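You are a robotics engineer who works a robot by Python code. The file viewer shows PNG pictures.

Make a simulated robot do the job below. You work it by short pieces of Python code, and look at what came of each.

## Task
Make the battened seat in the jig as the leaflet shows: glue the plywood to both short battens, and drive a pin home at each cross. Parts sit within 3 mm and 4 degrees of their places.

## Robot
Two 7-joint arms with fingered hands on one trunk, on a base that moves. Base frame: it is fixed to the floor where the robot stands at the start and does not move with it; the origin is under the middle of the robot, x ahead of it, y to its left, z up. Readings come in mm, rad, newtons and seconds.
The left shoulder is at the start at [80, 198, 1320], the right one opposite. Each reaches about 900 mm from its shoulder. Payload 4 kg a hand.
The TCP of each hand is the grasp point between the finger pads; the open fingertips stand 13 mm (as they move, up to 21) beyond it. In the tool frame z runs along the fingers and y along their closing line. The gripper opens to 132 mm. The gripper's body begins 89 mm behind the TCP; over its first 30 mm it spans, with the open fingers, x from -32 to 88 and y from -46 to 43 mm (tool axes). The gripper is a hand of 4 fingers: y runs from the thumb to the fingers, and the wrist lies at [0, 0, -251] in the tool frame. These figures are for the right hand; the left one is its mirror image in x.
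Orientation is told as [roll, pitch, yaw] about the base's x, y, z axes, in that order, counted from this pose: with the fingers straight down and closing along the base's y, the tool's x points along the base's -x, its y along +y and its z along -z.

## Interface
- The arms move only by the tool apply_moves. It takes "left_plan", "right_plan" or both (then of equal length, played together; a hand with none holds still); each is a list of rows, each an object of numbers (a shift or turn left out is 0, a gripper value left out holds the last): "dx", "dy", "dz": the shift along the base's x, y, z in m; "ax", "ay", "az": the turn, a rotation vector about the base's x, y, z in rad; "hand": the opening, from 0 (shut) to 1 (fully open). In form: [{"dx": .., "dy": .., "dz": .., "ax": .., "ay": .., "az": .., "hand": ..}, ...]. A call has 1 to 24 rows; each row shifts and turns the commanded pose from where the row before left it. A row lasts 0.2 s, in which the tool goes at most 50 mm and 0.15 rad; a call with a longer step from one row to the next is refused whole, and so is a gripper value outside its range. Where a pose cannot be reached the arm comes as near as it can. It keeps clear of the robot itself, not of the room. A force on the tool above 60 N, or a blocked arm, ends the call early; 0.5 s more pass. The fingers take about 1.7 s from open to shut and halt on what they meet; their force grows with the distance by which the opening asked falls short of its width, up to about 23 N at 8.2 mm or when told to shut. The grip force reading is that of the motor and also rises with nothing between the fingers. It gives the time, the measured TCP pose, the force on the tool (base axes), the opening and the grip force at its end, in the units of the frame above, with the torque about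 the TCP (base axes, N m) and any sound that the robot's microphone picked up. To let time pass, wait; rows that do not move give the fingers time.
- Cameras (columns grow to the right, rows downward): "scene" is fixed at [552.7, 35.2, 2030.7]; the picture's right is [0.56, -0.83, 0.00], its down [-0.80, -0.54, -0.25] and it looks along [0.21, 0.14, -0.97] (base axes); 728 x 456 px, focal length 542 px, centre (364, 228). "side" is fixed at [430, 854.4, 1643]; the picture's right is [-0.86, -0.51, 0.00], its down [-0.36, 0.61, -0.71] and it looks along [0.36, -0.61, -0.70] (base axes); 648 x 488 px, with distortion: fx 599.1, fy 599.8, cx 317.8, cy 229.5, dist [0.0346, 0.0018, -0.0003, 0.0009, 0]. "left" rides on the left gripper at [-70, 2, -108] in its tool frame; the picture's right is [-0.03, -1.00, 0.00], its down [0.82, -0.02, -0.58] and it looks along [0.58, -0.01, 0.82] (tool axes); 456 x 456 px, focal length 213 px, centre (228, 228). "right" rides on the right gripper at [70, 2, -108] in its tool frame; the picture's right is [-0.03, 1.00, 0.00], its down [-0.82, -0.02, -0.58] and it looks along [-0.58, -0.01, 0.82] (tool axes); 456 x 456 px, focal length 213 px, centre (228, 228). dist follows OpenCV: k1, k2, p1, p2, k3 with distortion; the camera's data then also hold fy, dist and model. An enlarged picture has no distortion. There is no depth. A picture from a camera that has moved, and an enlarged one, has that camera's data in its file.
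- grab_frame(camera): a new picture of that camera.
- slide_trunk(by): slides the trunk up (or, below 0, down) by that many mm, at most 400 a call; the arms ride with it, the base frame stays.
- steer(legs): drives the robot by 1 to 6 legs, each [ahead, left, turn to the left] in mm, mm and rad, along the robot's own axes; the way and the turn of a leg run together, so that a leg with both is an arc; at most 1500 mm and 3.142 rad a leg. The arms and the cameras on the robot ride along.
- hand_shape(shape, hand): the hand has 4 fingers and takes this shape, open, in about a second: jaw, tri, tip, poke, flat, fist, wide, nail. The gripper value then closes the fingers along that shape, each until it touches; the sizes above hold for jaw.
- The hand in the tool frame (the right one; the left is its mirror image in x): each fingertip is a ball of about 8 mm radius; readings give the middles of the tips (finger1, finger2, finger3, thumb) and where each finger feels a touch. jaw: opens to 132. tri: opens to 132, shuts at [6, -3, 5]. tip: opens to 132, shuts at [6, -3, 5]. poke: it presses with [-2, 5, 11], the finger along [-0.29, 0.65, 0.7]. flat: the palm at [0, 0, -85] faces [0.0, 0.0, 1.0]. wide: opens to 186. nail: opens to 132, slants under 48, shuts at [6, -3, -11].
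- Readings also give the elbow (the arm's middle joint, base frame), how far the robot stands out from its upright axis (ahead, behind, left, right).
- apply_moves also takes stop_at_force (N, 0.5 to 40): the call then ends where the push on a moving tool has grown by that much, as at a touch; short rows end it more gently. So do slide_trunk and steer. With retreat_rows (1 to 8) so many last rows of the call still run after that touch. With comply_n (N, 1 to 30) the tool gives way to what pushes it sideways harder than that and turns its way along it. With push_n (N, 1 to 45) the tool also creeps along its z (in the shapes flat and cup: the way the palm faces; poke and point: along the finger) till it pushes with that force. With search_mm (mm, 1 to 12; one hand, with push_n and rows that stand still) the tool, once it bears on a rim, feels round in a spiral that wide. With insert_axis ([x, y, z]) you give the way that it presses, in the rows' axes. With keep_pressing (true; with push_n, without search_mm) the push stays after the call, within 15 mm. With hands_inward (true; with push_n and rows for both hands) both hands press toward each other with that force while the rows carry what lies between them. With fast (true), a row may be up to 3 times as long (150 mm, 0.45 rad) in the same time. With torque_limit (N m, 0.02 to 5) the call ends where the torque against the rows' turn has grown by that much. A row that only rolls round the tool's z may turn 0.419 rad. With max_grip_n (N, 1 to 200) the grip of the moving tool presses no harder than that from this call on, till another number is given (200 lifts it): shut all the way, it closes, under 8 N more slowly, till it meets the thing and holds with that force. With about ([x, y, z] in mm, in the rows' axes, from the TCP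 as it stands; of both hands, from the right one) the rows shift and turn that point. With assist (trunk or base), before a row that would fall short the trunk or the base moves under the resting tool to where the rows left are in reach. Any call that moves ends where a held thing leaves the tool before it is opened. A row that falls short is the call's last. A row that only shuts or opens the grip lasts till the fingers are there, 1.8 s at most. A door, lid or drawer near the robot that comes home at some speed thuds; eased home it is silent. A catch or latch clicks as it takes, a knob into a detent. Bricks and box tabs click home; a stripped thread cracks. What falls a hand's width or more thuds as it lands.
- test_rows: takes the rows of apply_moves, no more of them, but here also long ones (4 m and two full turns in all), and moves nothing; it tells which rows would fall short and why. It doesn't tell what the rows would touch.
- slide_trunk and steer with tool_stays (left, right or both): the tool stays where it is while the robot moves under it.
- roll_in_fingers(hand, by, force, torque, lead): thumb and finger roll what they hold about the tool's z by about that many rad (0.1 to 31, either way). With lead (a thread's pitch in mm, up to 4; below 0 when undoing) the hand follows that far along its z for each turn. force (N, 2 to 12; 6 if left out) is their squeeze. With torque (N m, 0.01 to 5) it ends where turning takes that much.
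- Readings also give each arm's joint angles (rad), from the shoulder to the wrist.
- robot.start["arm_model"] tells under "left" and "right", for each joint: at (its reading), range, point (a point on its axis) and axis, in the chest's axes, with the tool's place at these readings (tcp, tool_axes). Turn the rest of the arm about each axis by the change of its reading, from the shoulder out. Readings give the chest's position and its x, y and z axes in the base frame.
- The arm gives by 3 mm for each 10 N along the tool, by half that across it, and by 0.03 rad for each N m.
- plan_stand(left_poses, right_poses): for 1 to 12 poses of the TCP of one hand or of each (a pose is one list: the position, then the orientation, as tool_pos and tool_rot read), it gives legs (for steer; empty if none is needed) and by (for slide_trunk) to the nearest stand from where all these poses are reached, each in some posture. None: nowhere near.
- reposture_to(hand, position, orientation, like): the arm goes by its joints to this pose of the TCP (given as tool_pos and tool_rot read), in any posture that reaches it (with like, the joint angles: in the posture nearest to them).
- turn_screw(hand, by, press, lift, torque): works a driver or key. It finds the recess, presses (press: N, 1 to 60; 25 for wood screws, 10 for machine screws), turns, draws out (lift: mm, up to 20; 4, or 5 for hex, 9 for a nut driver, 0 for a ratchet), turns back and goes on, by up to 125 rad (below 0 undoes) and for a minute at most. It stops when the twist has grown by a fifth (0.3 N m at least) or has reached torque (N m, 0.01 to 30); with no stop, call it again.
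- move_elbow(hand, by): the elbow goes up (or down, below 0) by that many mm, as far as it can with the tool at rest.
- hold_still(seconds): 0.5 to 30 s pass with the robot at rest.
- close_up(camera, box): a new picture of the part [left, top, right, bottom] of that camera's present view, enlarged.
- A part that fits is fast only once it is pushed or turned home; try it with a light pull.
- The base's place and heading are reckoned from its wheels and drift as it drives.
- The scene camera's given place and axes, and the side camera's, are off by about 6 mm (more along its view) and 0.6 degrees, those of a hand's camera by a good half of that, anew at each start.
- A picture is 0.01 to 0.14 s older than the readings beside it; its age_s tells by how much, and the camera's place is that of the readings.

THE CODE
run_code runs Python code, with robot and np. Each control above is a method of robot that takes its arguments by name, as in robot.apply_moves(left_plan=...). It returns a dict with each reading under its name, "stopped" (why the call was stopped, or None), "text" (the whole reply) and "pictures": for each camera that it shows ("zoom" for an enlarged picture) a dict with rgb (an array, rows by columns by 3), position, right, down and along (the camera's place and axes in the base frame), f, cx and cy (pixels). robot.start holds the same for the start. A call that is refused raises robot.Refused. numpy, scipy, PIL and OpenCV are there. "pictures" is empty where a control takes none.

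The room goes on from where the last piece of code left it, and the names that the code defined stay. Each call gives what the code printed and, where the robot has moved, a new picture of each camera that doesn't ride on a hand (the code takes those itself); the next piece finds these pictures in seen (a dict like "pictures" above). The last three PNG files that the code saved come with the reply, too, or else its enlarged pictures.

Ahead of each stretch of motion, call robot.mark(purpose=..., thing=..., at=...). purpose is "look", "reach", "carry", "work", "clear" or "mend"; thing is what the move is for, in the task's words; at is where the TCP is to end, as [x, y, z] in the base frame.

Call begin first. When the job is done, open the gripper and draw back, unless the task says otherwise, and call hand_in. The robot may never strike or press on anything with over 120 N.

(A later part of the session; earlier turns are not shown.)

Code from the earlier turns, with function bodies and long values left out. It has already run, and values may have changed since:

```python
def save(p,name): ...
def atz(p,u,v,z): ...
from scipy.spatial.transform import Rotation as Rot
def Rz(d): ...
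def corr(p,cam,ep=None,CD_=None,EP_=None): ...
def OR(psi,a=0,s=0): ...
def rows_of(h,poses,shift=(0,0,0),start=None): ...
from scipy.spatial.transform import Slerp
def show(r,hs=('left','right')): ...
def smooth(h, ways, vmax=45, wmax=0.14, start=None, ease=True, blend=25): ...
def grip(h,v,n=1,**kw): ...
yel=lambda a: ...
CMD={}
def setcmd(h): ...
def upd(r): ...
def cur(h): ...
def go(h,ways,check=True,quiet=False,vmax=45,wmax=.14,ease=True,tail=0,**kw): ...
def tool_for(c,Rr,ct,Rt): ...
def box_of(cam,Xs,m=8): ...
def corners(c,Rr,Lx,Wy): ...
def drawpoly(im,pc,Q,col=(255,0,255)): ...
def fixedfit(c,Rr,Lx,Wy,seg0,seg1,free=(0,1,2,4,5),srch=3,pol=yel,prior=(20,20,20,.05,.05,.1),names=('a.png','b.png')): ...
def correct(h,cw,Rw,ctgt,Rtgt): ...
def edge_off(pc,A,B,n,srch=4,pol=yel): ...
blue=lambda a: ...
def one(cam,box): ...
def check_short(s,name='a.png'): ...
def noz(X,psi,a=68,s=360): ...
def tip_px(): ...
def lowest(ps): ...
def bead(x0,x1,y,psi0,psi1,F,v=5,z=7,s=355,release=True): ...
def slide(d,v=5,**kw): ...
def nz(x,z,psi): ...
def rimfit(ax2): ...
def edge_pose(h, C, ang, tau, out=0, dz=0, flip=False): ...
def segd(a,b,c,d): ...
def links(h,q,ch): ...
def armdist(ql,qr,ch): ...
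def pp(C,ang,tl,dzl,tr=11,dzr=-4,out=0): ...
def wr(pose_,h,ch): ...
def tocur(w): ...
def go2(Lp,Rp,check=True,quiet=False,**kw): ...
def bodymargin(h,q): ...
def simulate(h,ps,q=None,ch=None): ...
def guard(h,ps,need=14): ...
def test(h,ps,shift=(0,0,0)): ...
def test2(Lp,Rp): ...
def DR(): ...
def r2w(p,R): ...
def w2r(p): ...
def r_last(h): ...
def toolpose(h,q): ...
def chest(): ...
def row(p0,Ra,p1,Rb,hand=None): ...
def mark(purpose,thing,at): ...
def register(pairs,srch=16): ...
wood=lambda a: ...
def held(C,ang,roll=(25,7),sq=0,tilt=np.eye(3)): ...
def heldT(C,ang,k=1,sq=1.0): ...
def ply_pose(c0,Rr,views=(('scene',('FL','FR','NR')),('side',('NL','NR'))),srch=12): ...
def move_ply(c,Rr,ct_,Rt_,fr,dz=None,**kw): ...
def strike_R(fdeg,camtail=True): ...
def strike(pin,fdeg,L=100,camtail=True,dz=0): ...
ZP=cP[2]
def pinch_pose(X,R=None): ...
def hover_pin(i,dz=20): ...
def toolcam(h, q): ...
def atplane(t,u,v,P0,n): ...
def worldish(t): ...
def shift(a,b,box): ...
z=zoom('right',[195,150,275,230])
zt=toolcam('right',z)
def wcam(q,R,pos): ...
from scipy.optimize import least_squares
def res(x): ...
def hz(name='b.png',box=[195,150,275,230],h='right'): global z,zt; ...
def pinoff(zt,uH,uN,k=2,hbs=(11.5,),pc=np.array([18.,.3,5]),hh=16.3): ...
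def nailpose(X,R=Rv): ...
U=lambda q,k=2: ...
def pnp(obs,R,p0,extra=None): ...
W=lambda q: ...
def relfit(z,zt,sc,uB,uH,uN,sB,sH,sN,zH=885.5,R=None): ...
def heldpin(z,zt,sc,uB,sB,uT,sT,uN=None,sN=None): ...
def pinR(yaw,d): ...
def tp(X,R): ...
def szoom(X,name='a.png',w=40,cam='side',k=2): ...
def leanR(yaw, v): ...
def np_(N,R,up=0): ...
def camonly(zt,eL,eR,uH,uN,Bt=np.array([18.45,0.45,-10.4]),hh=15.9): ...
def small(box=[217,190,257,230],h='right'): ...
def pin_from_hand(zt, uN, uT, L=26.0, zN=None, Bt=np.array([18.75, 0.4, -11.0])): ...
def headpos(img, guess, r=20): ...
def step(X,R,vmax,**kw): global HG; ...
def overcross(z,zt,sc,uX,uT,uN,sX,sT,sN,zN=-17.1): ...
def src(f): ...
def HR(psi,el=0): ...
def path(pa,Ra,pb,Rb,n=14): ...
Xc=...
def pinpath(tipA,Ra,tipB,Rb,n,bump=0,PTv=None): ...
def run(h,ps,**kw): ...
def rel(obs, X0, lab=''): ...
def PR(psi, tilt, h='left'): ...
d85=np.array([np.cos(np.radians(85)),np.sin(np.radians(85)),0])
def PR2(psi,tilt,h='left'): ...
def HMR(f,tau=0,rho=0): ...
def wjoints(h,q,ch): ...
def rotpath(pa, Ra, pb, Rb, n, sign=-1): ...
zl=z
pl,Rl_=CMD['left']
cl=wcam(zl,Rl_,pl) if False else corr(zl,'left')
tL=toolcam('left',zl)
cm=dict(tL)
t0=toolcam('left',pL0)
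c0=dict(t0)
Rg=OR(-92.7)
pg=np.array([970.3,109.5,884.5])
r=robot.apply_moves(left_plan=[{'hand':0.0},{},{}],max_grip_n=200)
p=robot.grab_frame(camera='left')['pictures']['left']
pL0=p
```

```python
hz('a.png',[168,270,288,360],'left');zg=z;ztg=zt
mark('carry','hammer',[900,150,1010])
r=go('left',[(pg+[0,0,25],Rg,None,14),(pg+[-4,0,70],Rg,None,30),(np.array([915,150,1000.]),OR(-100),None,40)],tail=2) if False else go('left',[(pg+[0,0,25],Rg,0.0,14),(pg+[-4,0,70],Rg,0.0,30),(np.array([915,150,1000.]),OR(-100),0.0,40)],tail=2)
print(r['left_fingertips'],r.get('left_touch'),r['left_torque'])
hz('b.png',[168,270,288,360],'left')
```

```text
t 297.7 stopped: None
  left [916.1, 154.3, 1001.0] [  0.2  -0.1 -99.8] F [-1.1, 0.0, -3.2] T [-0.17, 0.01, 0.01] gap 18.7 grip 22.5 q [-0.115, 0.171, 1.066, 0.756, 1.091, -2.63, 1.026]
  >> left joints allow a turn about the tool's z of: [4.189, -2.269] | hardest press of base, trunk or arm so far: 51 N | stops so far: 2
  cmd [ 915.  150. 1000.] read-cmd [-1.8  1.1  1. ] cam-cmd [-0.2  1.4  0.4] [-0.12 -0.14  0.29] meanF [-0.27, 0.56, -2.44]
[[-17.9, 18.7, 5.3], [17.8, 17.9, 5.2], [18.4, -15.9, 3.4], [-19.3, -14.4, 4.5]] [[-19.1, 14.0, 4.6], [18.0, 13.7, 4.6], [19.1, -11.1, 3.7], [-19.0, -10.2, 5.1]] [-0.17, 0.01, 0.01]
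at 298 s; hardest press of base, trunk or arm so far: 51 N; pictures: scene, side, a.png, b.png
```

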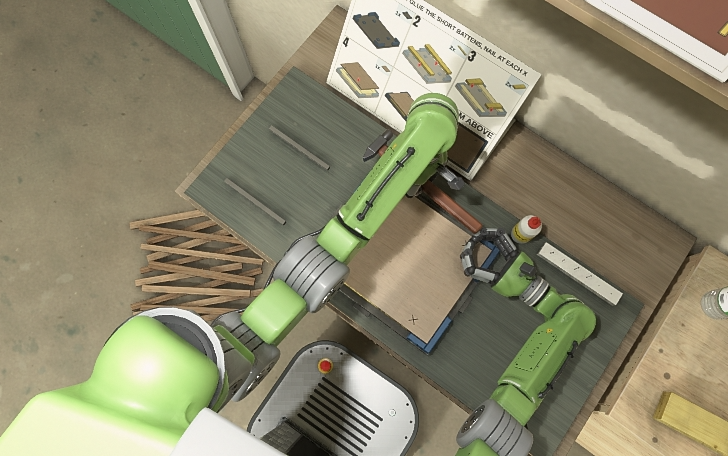

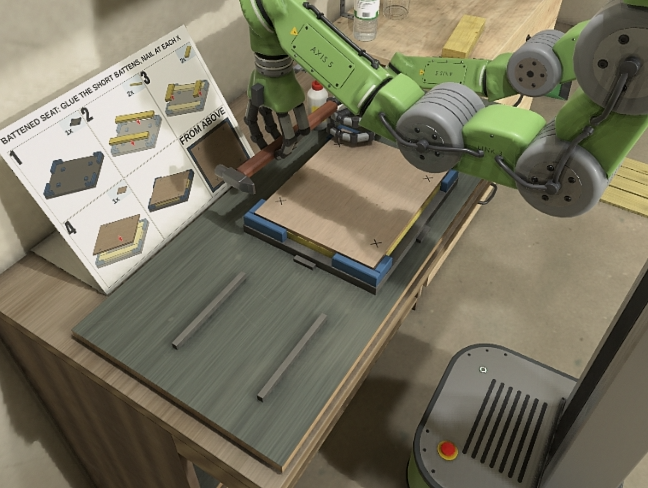

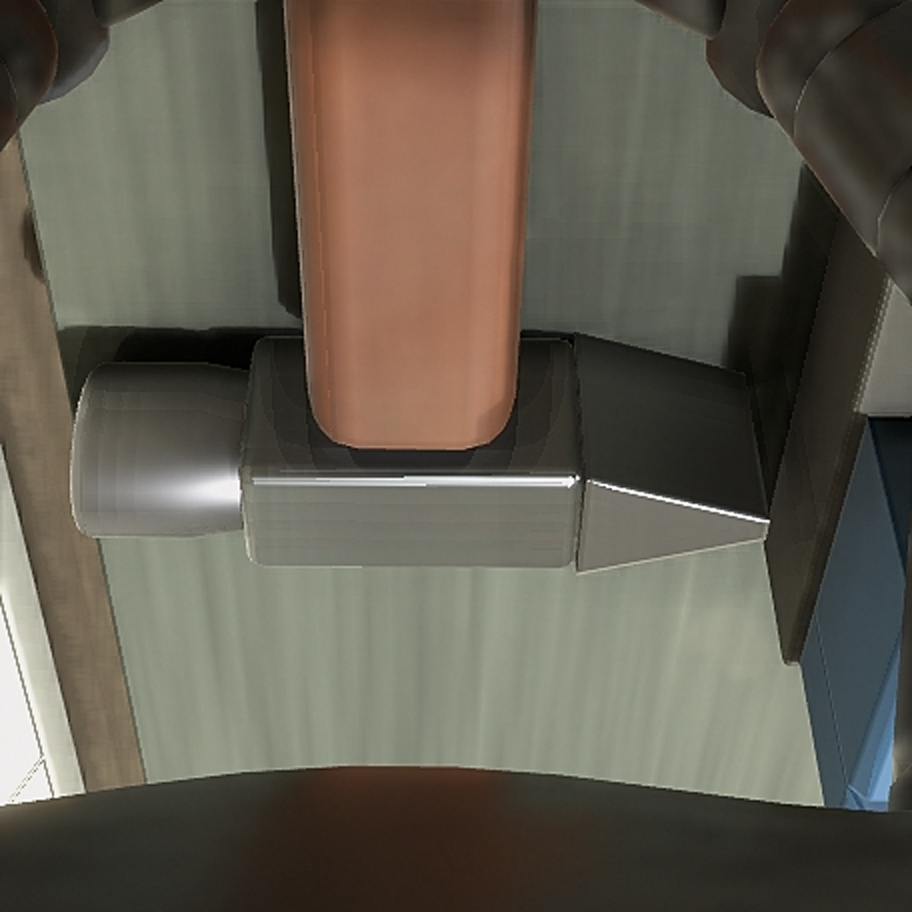

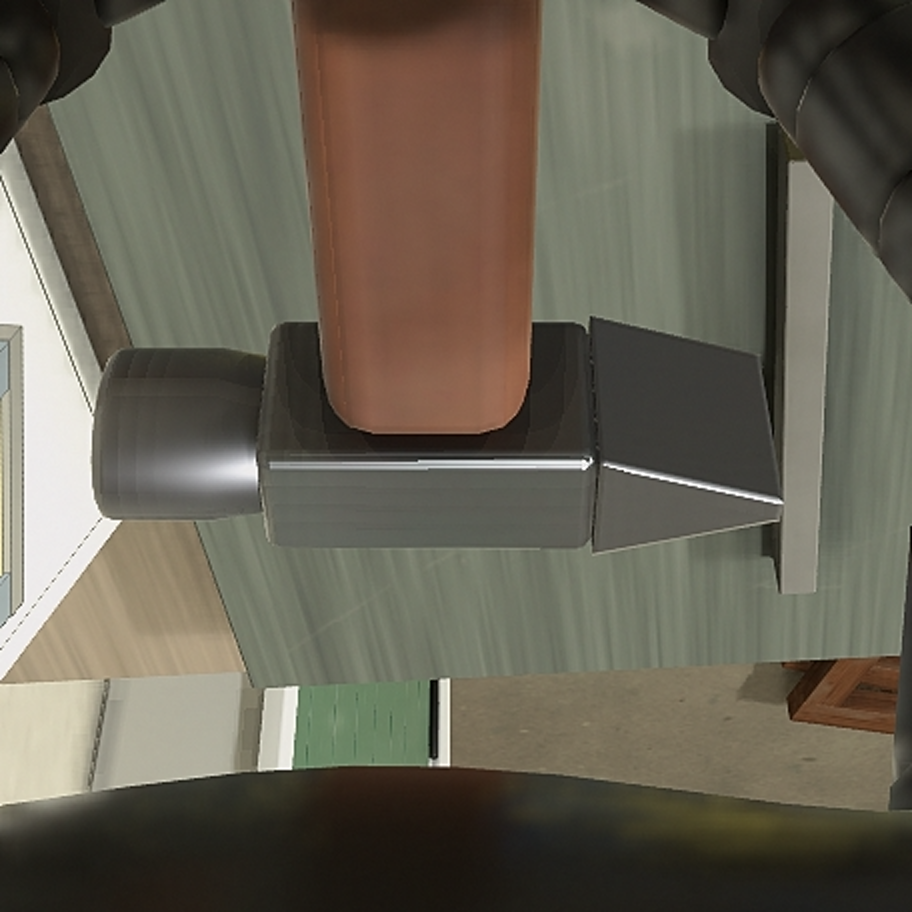

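```python
pl,Rl_=CMD['left']
RT=HMR(-95,7,8);FACE=np.array([110,43,5.5])
pT=Xc['FR']+[0,0,26.2]+7.75*d85-RT@FACE
pH=pT+45*d85+[0,0,25]
def turnpath(pa,Ra,pb,Rb,ang,n,bump,pw=1.6):
    A=Rot.from_matrix(Ra.T@Rb@Rz(-ang)).as_rotvec();out=[]
    for k in range(1,n+1):
        t=k/n;u=0.5*t+0.5*t*t*(3-2*t)
        R=Ra@Rot.from_rotvec(A*u**pw).as_matrix()@Rz(ang*min(1,u*1.0))
        out.append((pa+(pb-pa)*u+np.array(bump)*np.sin(np.pi*u**0.8),R))
    return out
HP={'face':[110,43,5],'peen':[110,-40,5],'tail':[-157,0,5],'cam':[-88,0,-120],'kn':[-18,55,-50],'wrist':[0,0,-251]}
ps=turnpath(pl,Rl_,pH,RT,173,26,[-55,45,55])
rows=rows_of('left',ps);print('max turn',max(np.linalg.norm([w.get('ax',0),w.get('ay',0),w.get('az',0)]) for w in rows))
for p,R in ps[::2]+[ps[-1]]: print(p.round(0),{k:(p+R@np.array(v)).round(0).astype(int).tolist() for k,v in HP.items() if k!='kn'})
Q,E,M=simulate('left',ps);print(np.round(Q[::4],2),Q[-1].round(2),np.round(E,1),np.round(M))
```

```text
max turn 0.16062472408782447
[ 907.  157. 1008.] {'face': [974, 253, 1003], 'peen': [894, 273, 1003], 'tail': [869, 4, 1003], 'cam': [885, 71, 1128], 'wrist': [906, 157, 1259]}
[ 892.  168. 1021.] {'face': [975, 253, 1018], 'peen': [898, 285, 1016], 'tail': [831, 24, 1015], 'cam': [855, 88, 1140], 'wrist': [886, 169, 1272]}
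[ 878.  180. 1033.] {'face': [976, 245, 1034], 'peen': [908, 293, 1029], 'tail': [789, 51, 1024], 'cam': [820, 108, 1150], 'wrist': [862, 182, 1284]}
[ 866.  189. 1043.] {'face': [976, 230, 1052], 'peen': [922, 292, 1044], 'tail': [750, 85, 1025], 'cam': [785, 133, 1155], 'wrist': [833, 194, 1292]}
[ 857.  196. 1050.] {'face': [973, 208, 1071], 'peen': [936, 282, 1060], 'tail': [721, 125, 1017], 'cam': [754, 160, 1151], 'wrist': [802, 203, 1295]}
[ 852.  200. 1053.] {'face': [963, 179, 1087], 'peen': [949, 260, 1078], 'tail': [707, 169, 999], 'cam': [731, 188, 1138], 'wrist': [770, 210, 1290]}
[ 851.  200. 1051.] {'face': [947, 148, 1097], 'peen': [955, 231, 1096], 'tail': [714, 212, 975], 'cam': [719, 214, 1118], 'wrist': [738, 214, 1274]}
[ 855.  197. 1045.] {'face': [926, 118, 1097], 'peen': [953, 196, 1109], 'tail': [740, 250, 952], 'cam': [719, 235, 1092], 'wrist': [709, 214, 1248]}
[ 861.  191. 1036.] {'face': [905, 93, 1084], 'peen': [943, 160, 1114], 'tail': [779, 280, 936], 'cam': [728, 251, 1067], 'wrist': [684, 212, 1213]}
[ 869.  184. 1026.] {'face': [888, 73, 1061], 'peen': [928, 127, 1109], 'tail': [822, 301, 932], 'cam': [743, 261, 1044], 'wrist': [665, 207, 1171]}
[ 878.  177. 1015.] {'face': [879, 60, 1031], 'peen': [914, 99, 1095], 'tail': [861, 313, 939], 'cam': [758, 265, 1027], 'wrist': [653, 201, 1125]}
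[ 885.  170. 1005.] {'face': [877, 52, 1001], 'peen': [904, 78, 1075], 'tail': [889, 318, 953], 'cam': [771, 265, 1013], 'wrist': [648, 194, 1082]}
[892. 164. 997.] {'face': [881, 49, 975], 'peen': [898, 63, 1055], 'tail': [906, 318, 968], 'cam': [780, 262, 1004], 'wrist': [646, 188, 1044]}
[894. 162. 994.] {'face': [884, 48, 965], 'peen': [897, 57, 1046], 'tail': [912, 317, 975], 'cam': [783, 261, 1000], 'wrist': [647, 186, 1029]}
[[-0.11  0.15  1.09  0.76  1.12 -2.67  0.98]
 [-0.06 -0.04  1.25  0.91  1.27 -2.83  0.71]
 [-0.01 -0.21  1.2   1.28  1.32 -2.85  0.2 ]
 [ 0.02 -0.1   0.64  1.93  1.21 -2.68 -0.52]
 [ 0.02 -0.08  0.12  2.35  0.74 -1.95 -1.56]
 [-0.02 -0.22 -0.1   2.37  0.41 -1.11 -2.4 ]
 [-0.08 -0.24 -0.21  2.22  0.19 -0.45 -2.92]] [-0.09 -0.23 -0.23  2.17  0.14 -0.33 -2.99] [0.  0.  0.  0.  0.  0.  0.  0.  0.  0.  0.  0.  0.  0.  0.  0.  0.  0.  0.  0.  0.  0.  0.  0.  0.  0.1] [142. 135. 128. 120. 112. 104.  96.  91.  87.  87.  90.  96. 104. 111. 114. 112. 107. 101.  96.  90.  85.  81.  79.  79.  79.  79.]
at 298 s; hardest press of base, trunk or arm so far: 51 N; pictures: none, as the robot has not moved
```

```python
pH=np.array([868,160,1020.]);RH=HMR(-82,4,10)
ps=turnpath(pl,Rl_,pH,RH,160,26,[-35,35,48],pw=1.05)
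rows=rows_of('left',ps);print('max turn',max(np.linalg.norm([w.get('ax',0),w.get('ay',0),w.get('az',0)]) for w in rows))
for p,R in ps[::3]+[ps[-1]]: print(p.round(0),{k:(p+R@np.array(v)).round(0).astype(int).tolist() for k,v in HP.items() if k in('face','tail','peen')})
print('min tail z',min((p+R@np.array(HP['tail']))[2] for p,R in ps))
Q,E,M=simulate('left',ps);print(np.round(Q[::4],2),Q[-1].round(2),np.round(E,1).max(),np.round(M).min())
print(test('left',ps[:24])['text'])
```

```text
max turn 0.14934159910347075
[ 909.  155. 1007.] {'face': [976, 252, 1004], 'peen': [896, 272, 1002], 'tail': [873, 3, 1001]}
[ 892.  169. 1027.] {'face': [981, 247, 1035], 'peen': [907, 285, 1025], 'tail': [822, 29, 1010]}
[ 876.  181. 1043.] {'face': [981, 227, 1071], 'peen': [925, 286, 1057], 'tail': [771, 71, 1003]}
[ 864.  188. 1054.] {'face': [971, 191, 1104], 'peen': [941, 267, 1093], 'tail': [738, 128, 981]}
[ 857.  189. 1057.] {'face': [948, 145, 1118], 'peen': [945, 228, 1124], 'tail': [737, 192, 955]}
[ 857.  185. 1051.] {'face': [920, 101, 1106], 'peen': [936, 176, 1137], 'tail': [764, 250, 943]}
[ 859.  177. 1042.] {'face': [896, 68, 1072], 'peen': [919, 125, 1128], 'tail': [801, 291, 951]}
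[ 864.  168. 1031.] {'face': [884, 52, 1029], 'peen': [905, 85, 1102], 'tail': [831, 312, 975]}
[ 867.  162. 1022.] {'face': [881, 48, 993], 'peen': [897, 61, 1074], 'tail': [847, 316, 1001]}
[ 868.  160. 1020.] {'face': [882, 48, 985], 'peen': [895, 56, 1066], 'tail': [850, 316, 1008]}
min tail z 942.824053540677
[[-0.11  0.14  1.07  0.8   1.1  -2.64  0.97]
 [-0.1  -0.06  1.12  1.13  1.11 -2.7   0.64]
 [-0.1  -0.16  0.9   1.64  0.99 -2.62  0.08]
 [-0.13 -0.17  0.51  2.11  0.66 -2.26 -0.71]
 [-0.21 -0.26  0.23  2.33  0.24 -1.67 -1.46]
 [-0.3  -0.34  0.06  2.33 -0.18 -1.12 -1.91]
 [-0.36 -0.35 -0.04  2.24 -0.6  -0.8  -2.02]] [-0.37 -0.34 -0.05  2.22 -0.69 -0.75 -2.01] 0.0 54.0
every row is in reach
left fingertips at the last pose, as now bent (base frame): [[866.0, 182.0, 1004.0], [872.0, 147.0, 1012.0], [879.0, 155.0, 1044.0], [872.0, 190.0, 1035.0]]
at 298 s; hardest press of base, trunk or arm so far: 51 N; pictures: scene, side
```

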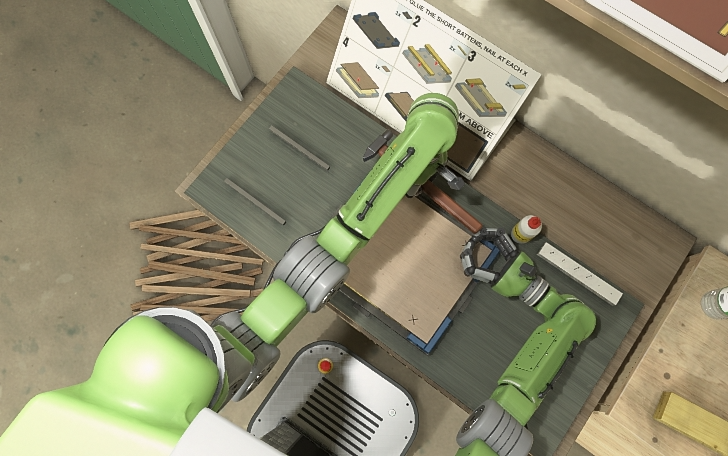

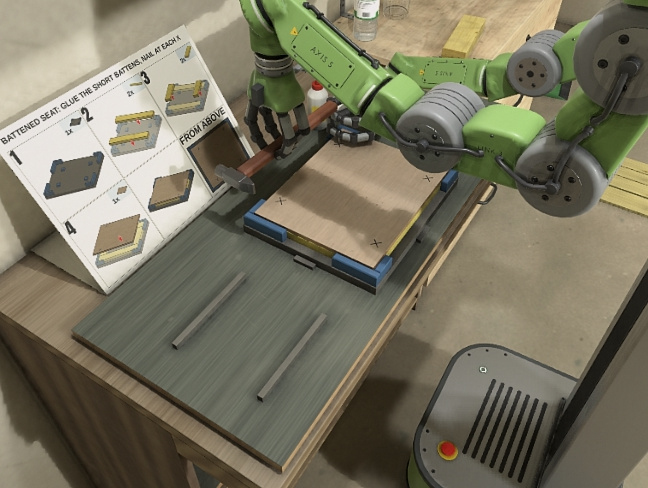

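```python
def turnpath(pa,Ra,pb,Rb,ang,n,bump,pw=1.05,ez=0.25):
    A=Rot.from_matrix(Ra.T@Rb@Rz(-ang)).as_rotvec();out=[]
    for k in range(1,n+1):
        t=k/n;u=(1-ez)*t+ez*t*t*(3-2*t)
        R=Ra@Rot.from_rotvec(A*u**pw).as_matrix()@Rz(ang*u)
        out.append((pa+(pb-pa)*u+np.array(bump)*np.sin(np.pi*u**0.8),R))
    return out
ps=turnpath(pl,Rl_,pH,RH,160,24,[-35,35,50])
rows=rows_of('left',ps);mt=max(np.linalg.norm([w.get('ax',0),w.get('ay',0),w.get('az',0)]) for w in rows);print(mt)
assert mt<0.15
mark('carry','hammer to the far right cross',pH)
r=run('left',ps)
print(r['chest position'],r['left_torque'],r['left_elbow'])
hz('b.png',[168,270,288,360],'left')
hz('a.png',[207,215,267,275],'right')
```

```text
0.14566757359891452
t 302.9 stopped: None
  left [870.5, 164.0, 1022.6] [-79.7   3.7  98.2] F [0.7, 0.4, -2.5] T [0.19, 0.05, 0.01] gap 18.2 grip 23.7 q [-0.37, -0.496, 0.222, 2.077, -0.707, -0.744, -1.998]
  >> left joints allow a turn about the tool's z of: [1.047, -4.887] | hardest press of base, trunk or arm so far: 51 N | stops so far: 2
 tips [[-18.0, 18.0, 5.1], [18.4, 18.1, 4.6], [18.4, -15.9, 3.4], [-18.8, -15.1, 5.0]] touch [[-18.4, 12.4, 4.6], [18.1, 12.9, 3.8], [17.8, -11.5, 3.5], [-18.5, -10.5, 4.4]] meanF None
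[346.5, 10.5, 1351.6] [0.19, 0.05, 0.01] [338.2, 240.0, 1030.4]
at 303 s; hardest press of base, trunk or arm so far: 51 N; pictures: scene, side, b.png, a.png
```

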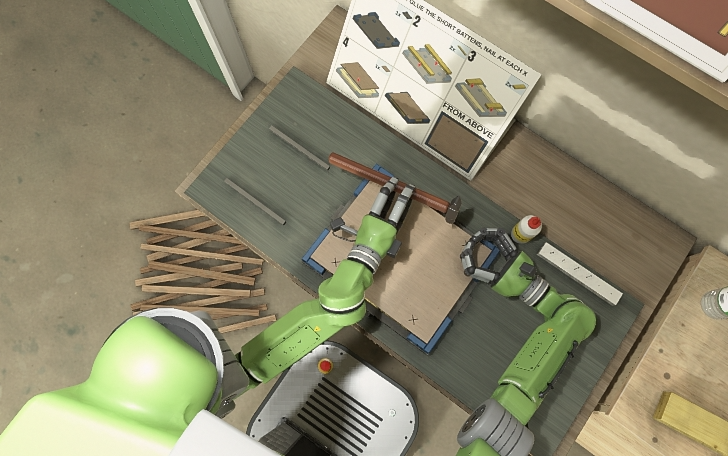

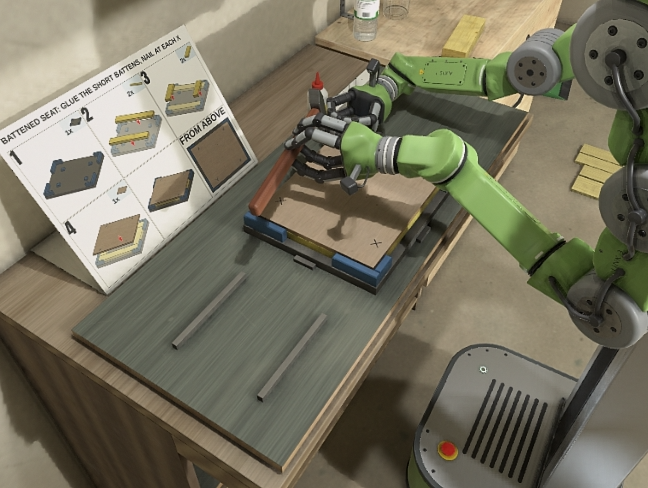

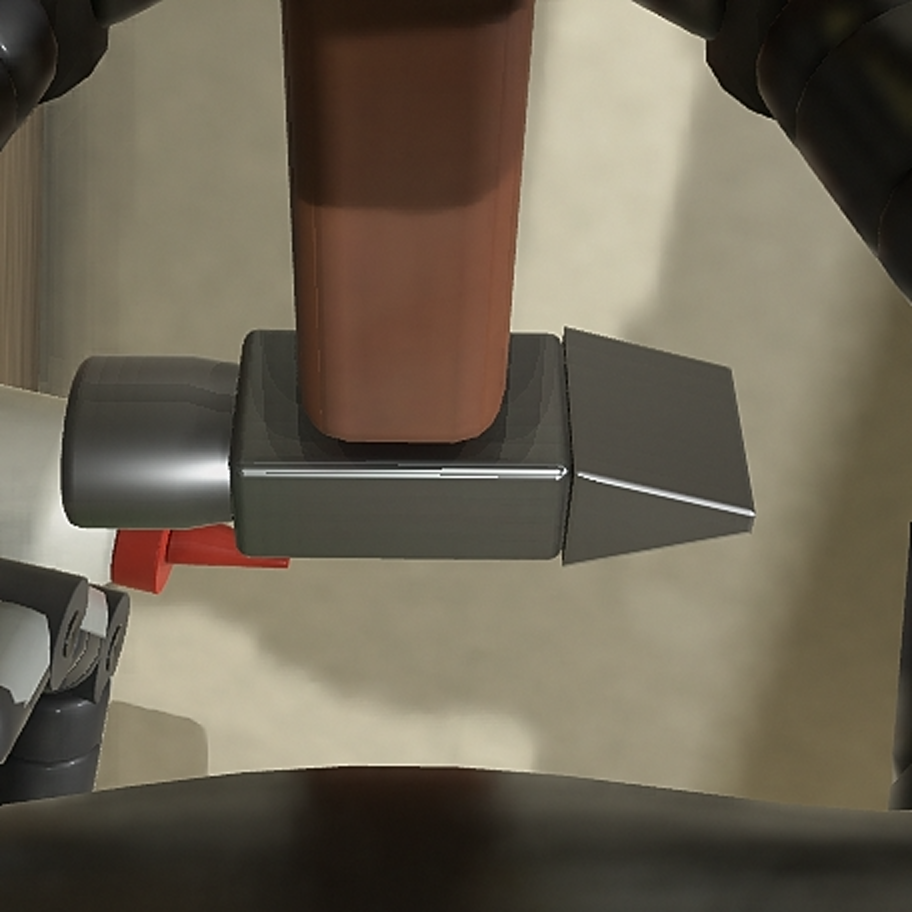

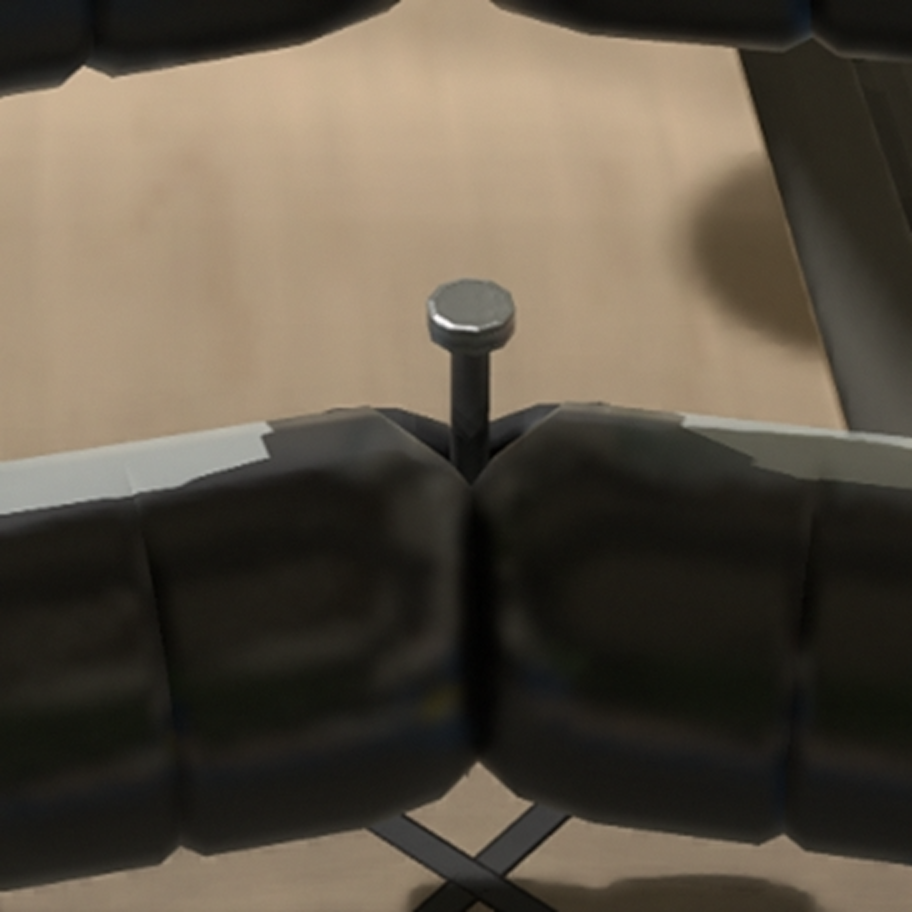

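```python
r=robot.slide_trunk(by=-70,tool_stays='both');upd(r);show(r);print(r['stopped'],r['chest position'],r['left_elbow'])
hz('a.png',[207,225,267,285],'right');zh=z
sq=szoom(np.array([880,10,950.]),'b.png',w=60,cam='scene')
```

```text
t 304.5 stopped: None
  left [869.9, 165.3, 1022.5] [-79.8   3.8  98.2] F [-0.5, -0.2, -2.7] T [0.21, 0.04, 0.02] gap 18.4 grip 23.2 q [-0.368, -0.464, 0.253, 2.25, -0.456, -0.935, -2.199]
  right [881.2, 0.6, 953.6] [ 48.7  89.7 -46.6] F [0.6, 0.0, 0.4] T [0.02, 0.0, -0.01] gap 0.0 grip 4.6 q [0.148, -0.033, 0.773, 0.75, 2.217, -1.983, 0.565]
  >> hardest press of base, trunk or arm so far: 51 N | stops so far: 2
None [345.5, 8.5, 1284.2] [350.9, 234.3, 962.3]
at 304 s; hardest press of base, trunk or arm so far: 51 N; pictures: scene, side, a.png, b.png
```

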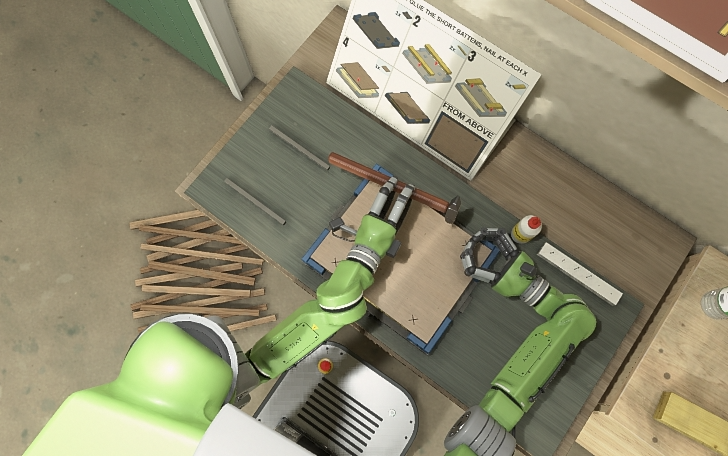

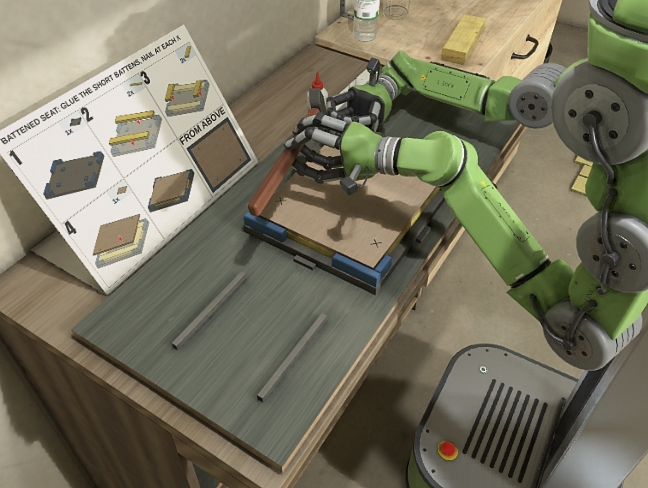

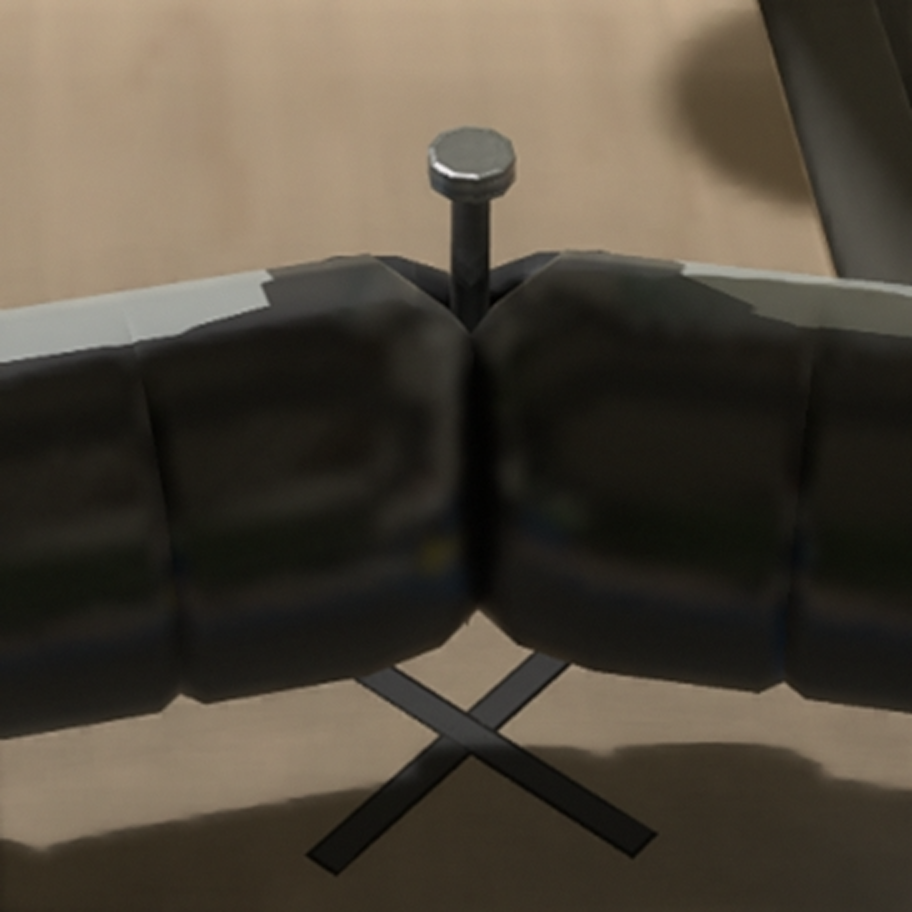

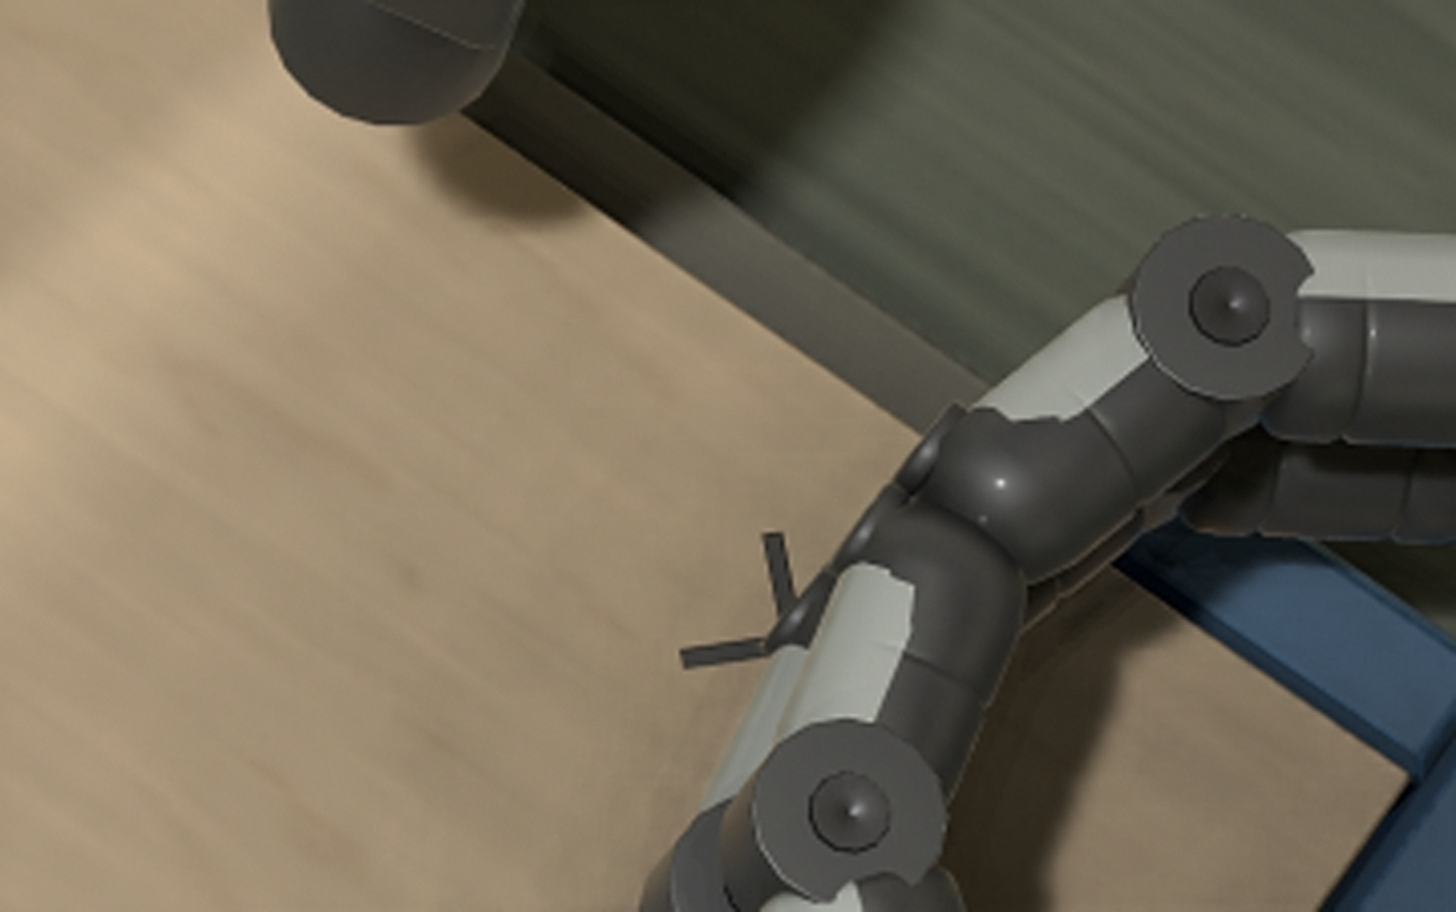

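```python
cs=corr(sq,'scene')
X0=atz(cs,797/2,643/2,ZP);print('cross',X0)
S=atz(cs,903/2,490/2,ZP+63);print('seam',S-X0)
FACE=np.array([110,44.5,6.3])
HPTS={'knO':[-28,52,-50],'knI':[28,52,-50],'dkO':[-28,42,-20],'body':[-35,46,-85],'body2':[-35,46,-138],'box':[54,20,-130],'cam':[-88,18,-120],'wrist':[0,55,-251],'tail':[-157,9,5]}
def clear(p,R): return {k:round(float((p+R@np.array(v))[2]-ZP),1) for k,v in HPTS.items()}
head=Xc['FR']+[0,0,26.2]-26.2*np.sin(np.radians(3))*d85
for tau,rho in [(7,8),(7,10),(8,10),(8.5,11)]:
    RT=HMR(-95,tau+0.7,rho)   # 0.7: the hammer droops in the grip
    pT=head+7.75*d85+[0,0,-7.75*np.sin(np.radians(tau))]-RT@FACE
    print(tau,rho,pT.round(1),clear(pT,RT))
```

```text
cross [880.28811356  -4.69761062 913.50080869]
seam [-2.6295626   1.73756486 63.        ]
7 8 [889.7 116.6 968.6] {'knO': 7.3, 'knI': 14.8, 'dkO': 12.9, 'body': 17.1, 'body2': 24.4, 'box': 60.7, 'cam': 42.3, 'wrist': 36.0, 'tail': 24.6}
7 10 [891.  116.5 968.6] {'knO': 9.3, 'knI': 16.8, 'dkO': 13.9, 'body': 20.3, 'body2': 29.4, 'box': 65.3, 'cam': 46.6, 'wrist': 44.9, 'tail': 24.5}
8 10 [890.9 117.  966.5] {'knO': 6.8, 'knI': 15.2, 'dkO': 11.3, 'body': 17.6, 'body2': 26.8, 'box': 64.1, 'cam': 43.0, 'wrist': 42.9, 'tail': 19.7}
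8.5 11 [891.4 117.2 965.4] {'knO': 6.6, 'knI': 15.5, 'dkO': 10.5, 'body': 17.9, 'body2': 28.0, 'box': 65.8, 'cam': 43.3, 'wrist': 46.3, 'tail': 17.3}
at 304 s; hardest press of base, trunk or arm so far: 51 N; pictures: none, as the robot has not moved
```

```python
pr,Rr=CMD['right'];PT2=np.array([-34.4,0,-3.5])
tipc=pr+Rr@PT2
Rr2=HR(85,-3);tipn=tipc+np.array([0,-0.5,-7.0])
RT=HMR(-95,8.2,7)
pT=head+7.8*d85+[0,0,-1.0]-RT@FACE
pA=pT+12*d85+[0,0,7]
Lp=smooth('left',[(pA+8*d85+[0,0,10],RT,0.0,20),(pA,RT,0.0,8)],vmax=20,wmax=0.08)
n=len(Lp);print(n)
sl=Slerp([0,1],Rot.from_matrix([Rr,Rr2]))
Rp=[]
for k in range(1,n+1):
    u=min(1,k/(n-2));R=sl(min(1,u*1.4)).as_matrix();Rp.append((tipc+(tipn-tipc)*u-R@PT2,R))
Q,E,M=simulate('left',Lp);print(Q[-1].round(2),max(E),min(M))
mark('carry','hammer to the pin at the far right cross',pA)
r=go2(Lp+[Lp[-1]]*2,Rp+[Rp[-1]]*2)
hz('a.png',[187,185,287,285],'right');zh=z;tR=zt
hz('b.png',[138,270,258,360],'left');zl=z;tL=zt
sq=szoom(np.array([880,0,945.]),'c.png',w=45,cam='scene')
```

```text
6
[-0.23 -0.43  0.18  2.08 -0.19 -0.47 -2.58] 0.012127449035075361 39.6892729019652
t 306.2 stopped: None
  left [892.1, 133.3, 975.5] [-82.8   8.   85.6] F [0.2, 0.0, -2.7] T [0.19, -0.01, -0.01] gap 18.2 grip 23.0 q [-0.234, -0.443, 0.192, 2.094, -0.208, -0.483, -2.559]
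  right [880.6, -1.1, 948.2] [172.7  87.   77.5] F [0.1, -0.9, 2.3] T [-0.04, -0.01, -0.03] gap 0.0 grip 5.1 q [0.152, 0.003, 0.719, 0.707, 2.276, -1.998, 0.513]
  >> left joints allow a turn about the tool's z of: [0.349, -5.585] | right joints allow a turn about the tool's z of: [2.618, -3.665] | hardest press of base, trunk or arm so far: 51 N | stops so far: 2
   left read-cmd [-0.8  1.2  1. ] meanF [-0.18, -0.11, -2.09] touch [[-17.4, 12.3, 4.8], [17.4, 12.7, 4.9], [17.4, -10.7, 4.3], [-18.0, -10.9, 4.4]]
   right read-cmd [-0.5 -0.2  3.1] meanF [0.61, -0.02, 2.43] touch [None, [-17.9, 1.4, -5.0], [-17.4, -0.3, -5.4], None]
at 306 s; hardest press of base, trunk or arm so far: 51 N; pictures: scene, side, a.png, b.png, c.png
```

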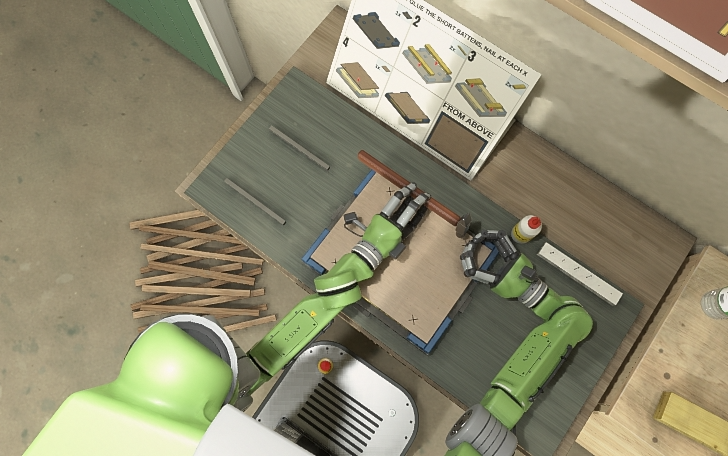

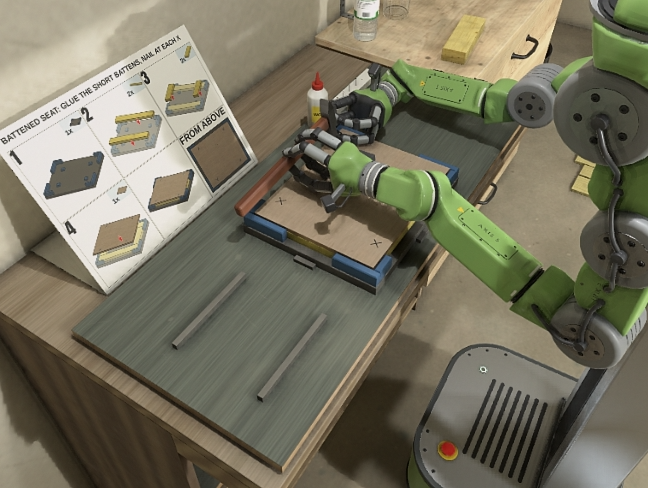

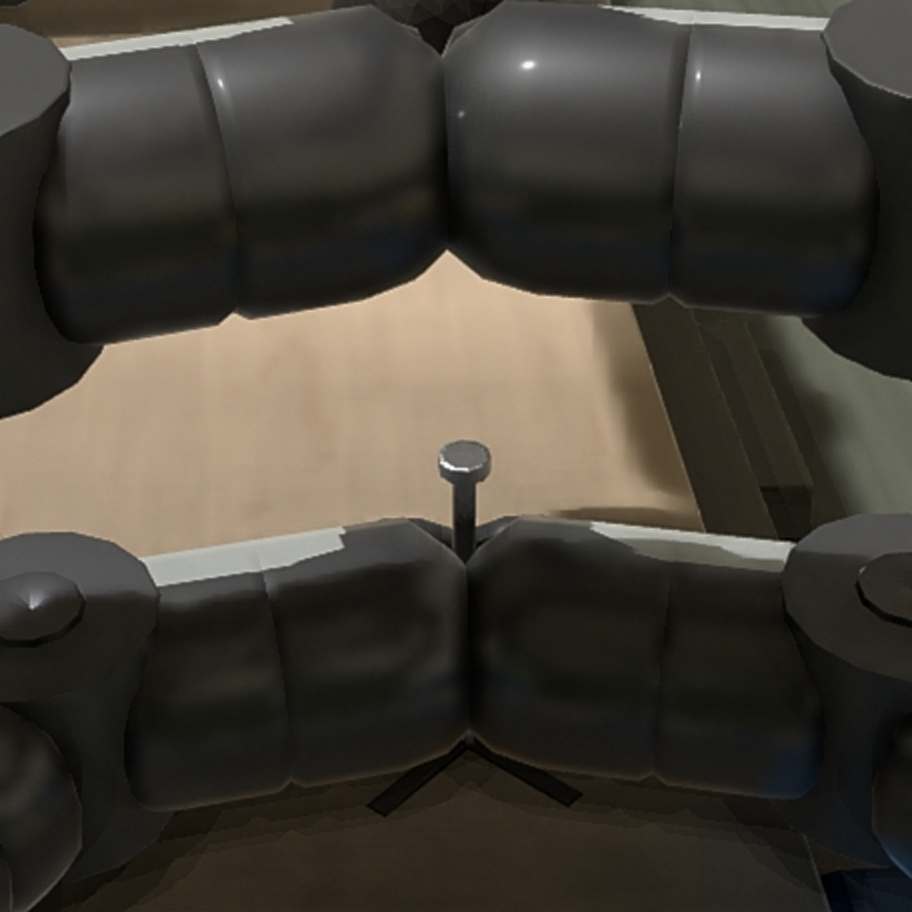

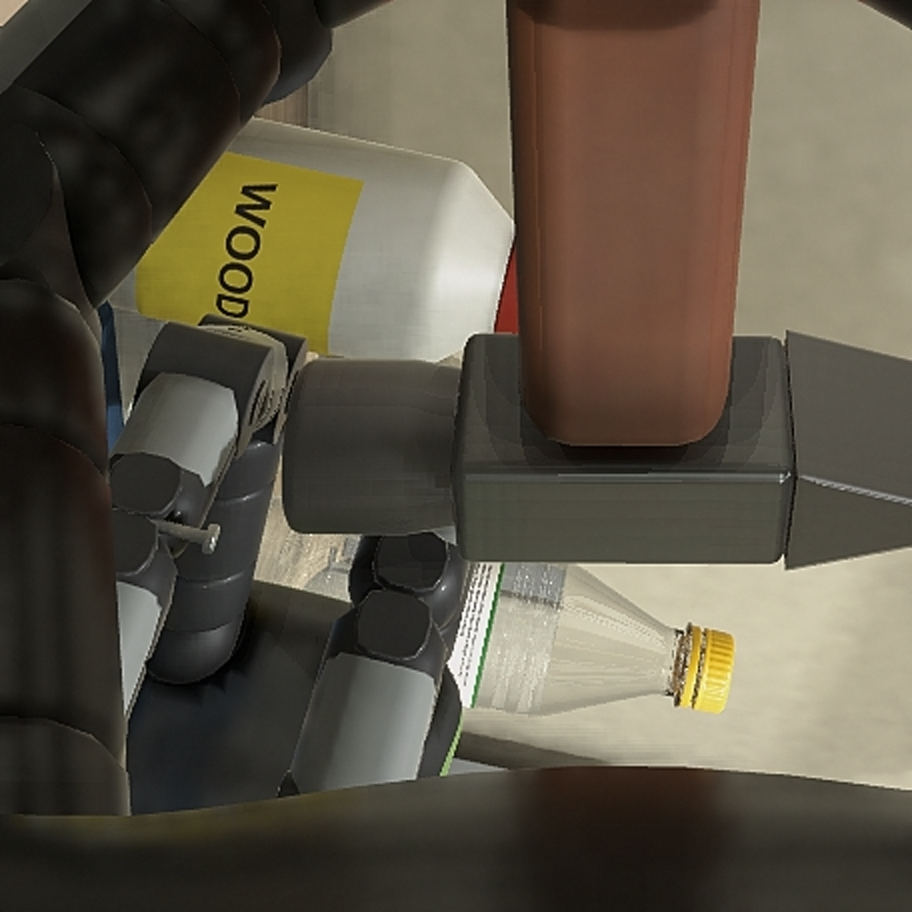

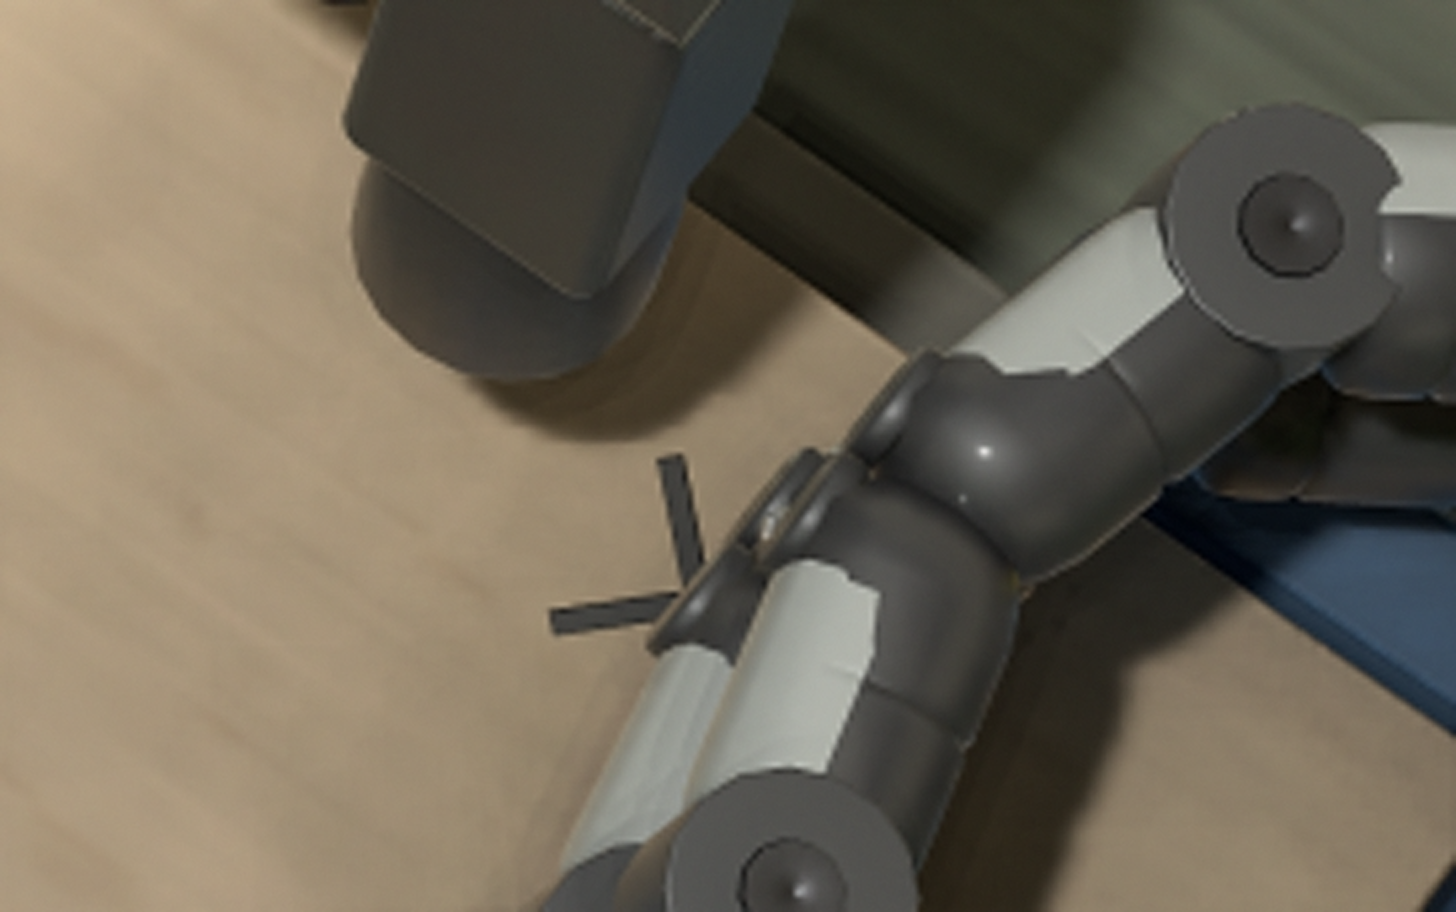

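```python
cs=corr(sq,'scene');pl,Rl_=CMD['left']
rim=[(352,235),(366,301),(420,355),(515,379),(600,351),(650,280)]
def facefit(cs,rim,z0,R,r=9.5):
    n=R[:,1]
    def f(x):
        c=np.array([x[0],x[1],z0]);return [np.linalg.norm(atplane(cs,u/2,v/2,c,n)-c)-(x[2] if r is None else r) for u,v in rim]
    s=least_squares(f,[*atz(cs,rim[2][0]/2+30,rim[2][1]/2-60,z0)[:2]]+([9.5] if r is None else []));return s.x,s.fun
Fw=pl+Rl_@FACE;print('nominal face',Fw)
print(facefit(cs,rim,Fw[2]+1.5,Rl_,None));fc,res=facefit(cs,rim,Fw[2]+1.5,Rl_);print(fc,res.round(2))
Hs=atz(cs,776/2,528/2,ZP+26.2);print('head scene',Hs,'cross',atz(cs,696/2,603/2,ZP))
# left camera, tool frame
for xx in (108,110,112):
    a=atplane(tL,297/2,360/2,np.array([xx,0,0]),np.array([1.,0,0]));b=atplane(tL,297/2,533/2,np.array([xx,0,0]),np.array([1.,0,0]))
    c=atplane(tL,283/2,447/2,np.array([xx-8,0,0]),np.array([1.,0,0]))
    print(xx,'axis z',((a+b)/2).round(1),'face y',c.round(1))
for xx in (126,128,130,132): print('head',atplane(tL,218/2,538/2,np.array([xx,0,0]),np.array([1.,0,0])).round(1))
print('nominal head in tool',Rl_.T@(head-pl))
```

```text
nominal face [881.80617557  13.95867081 945.70080869]
(array([883.08246012,  19.65986744,   9.67293864]), array([-0.11649612,  0.12823932,  0.05146765, -0.07655799, -0.05621593,  0.06956307]))
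[882.89134554  19.57754094] [ 0.03  0.17  0.02 -0.12 -0.03  0.23]
head scene [879.27196222  -5.13876173 939.70080869] cross [879.84583921  -4.3693706  913.50080869]
108 axis z [108.   41.7   3.1] face y [100.   41.4  -2.7]
110 axis z [110.   42.2   4.4] face y [102.   41.8  -1.4]
112 axis z [112.   42.6   5.6] face y [104.   42.3  -0.1]
head [126.   53.2   1.2]
head [128.   53.7   2.3]
head [130.   54.3   3.5]
head [132.   54.8   4.6]
nominal head in tool [128.74417776  53.21110999   7.20131167]
at 306 s; hardest press of base, trunk or arm so far: 51 N; pictures: none, as the robot has not moved
```

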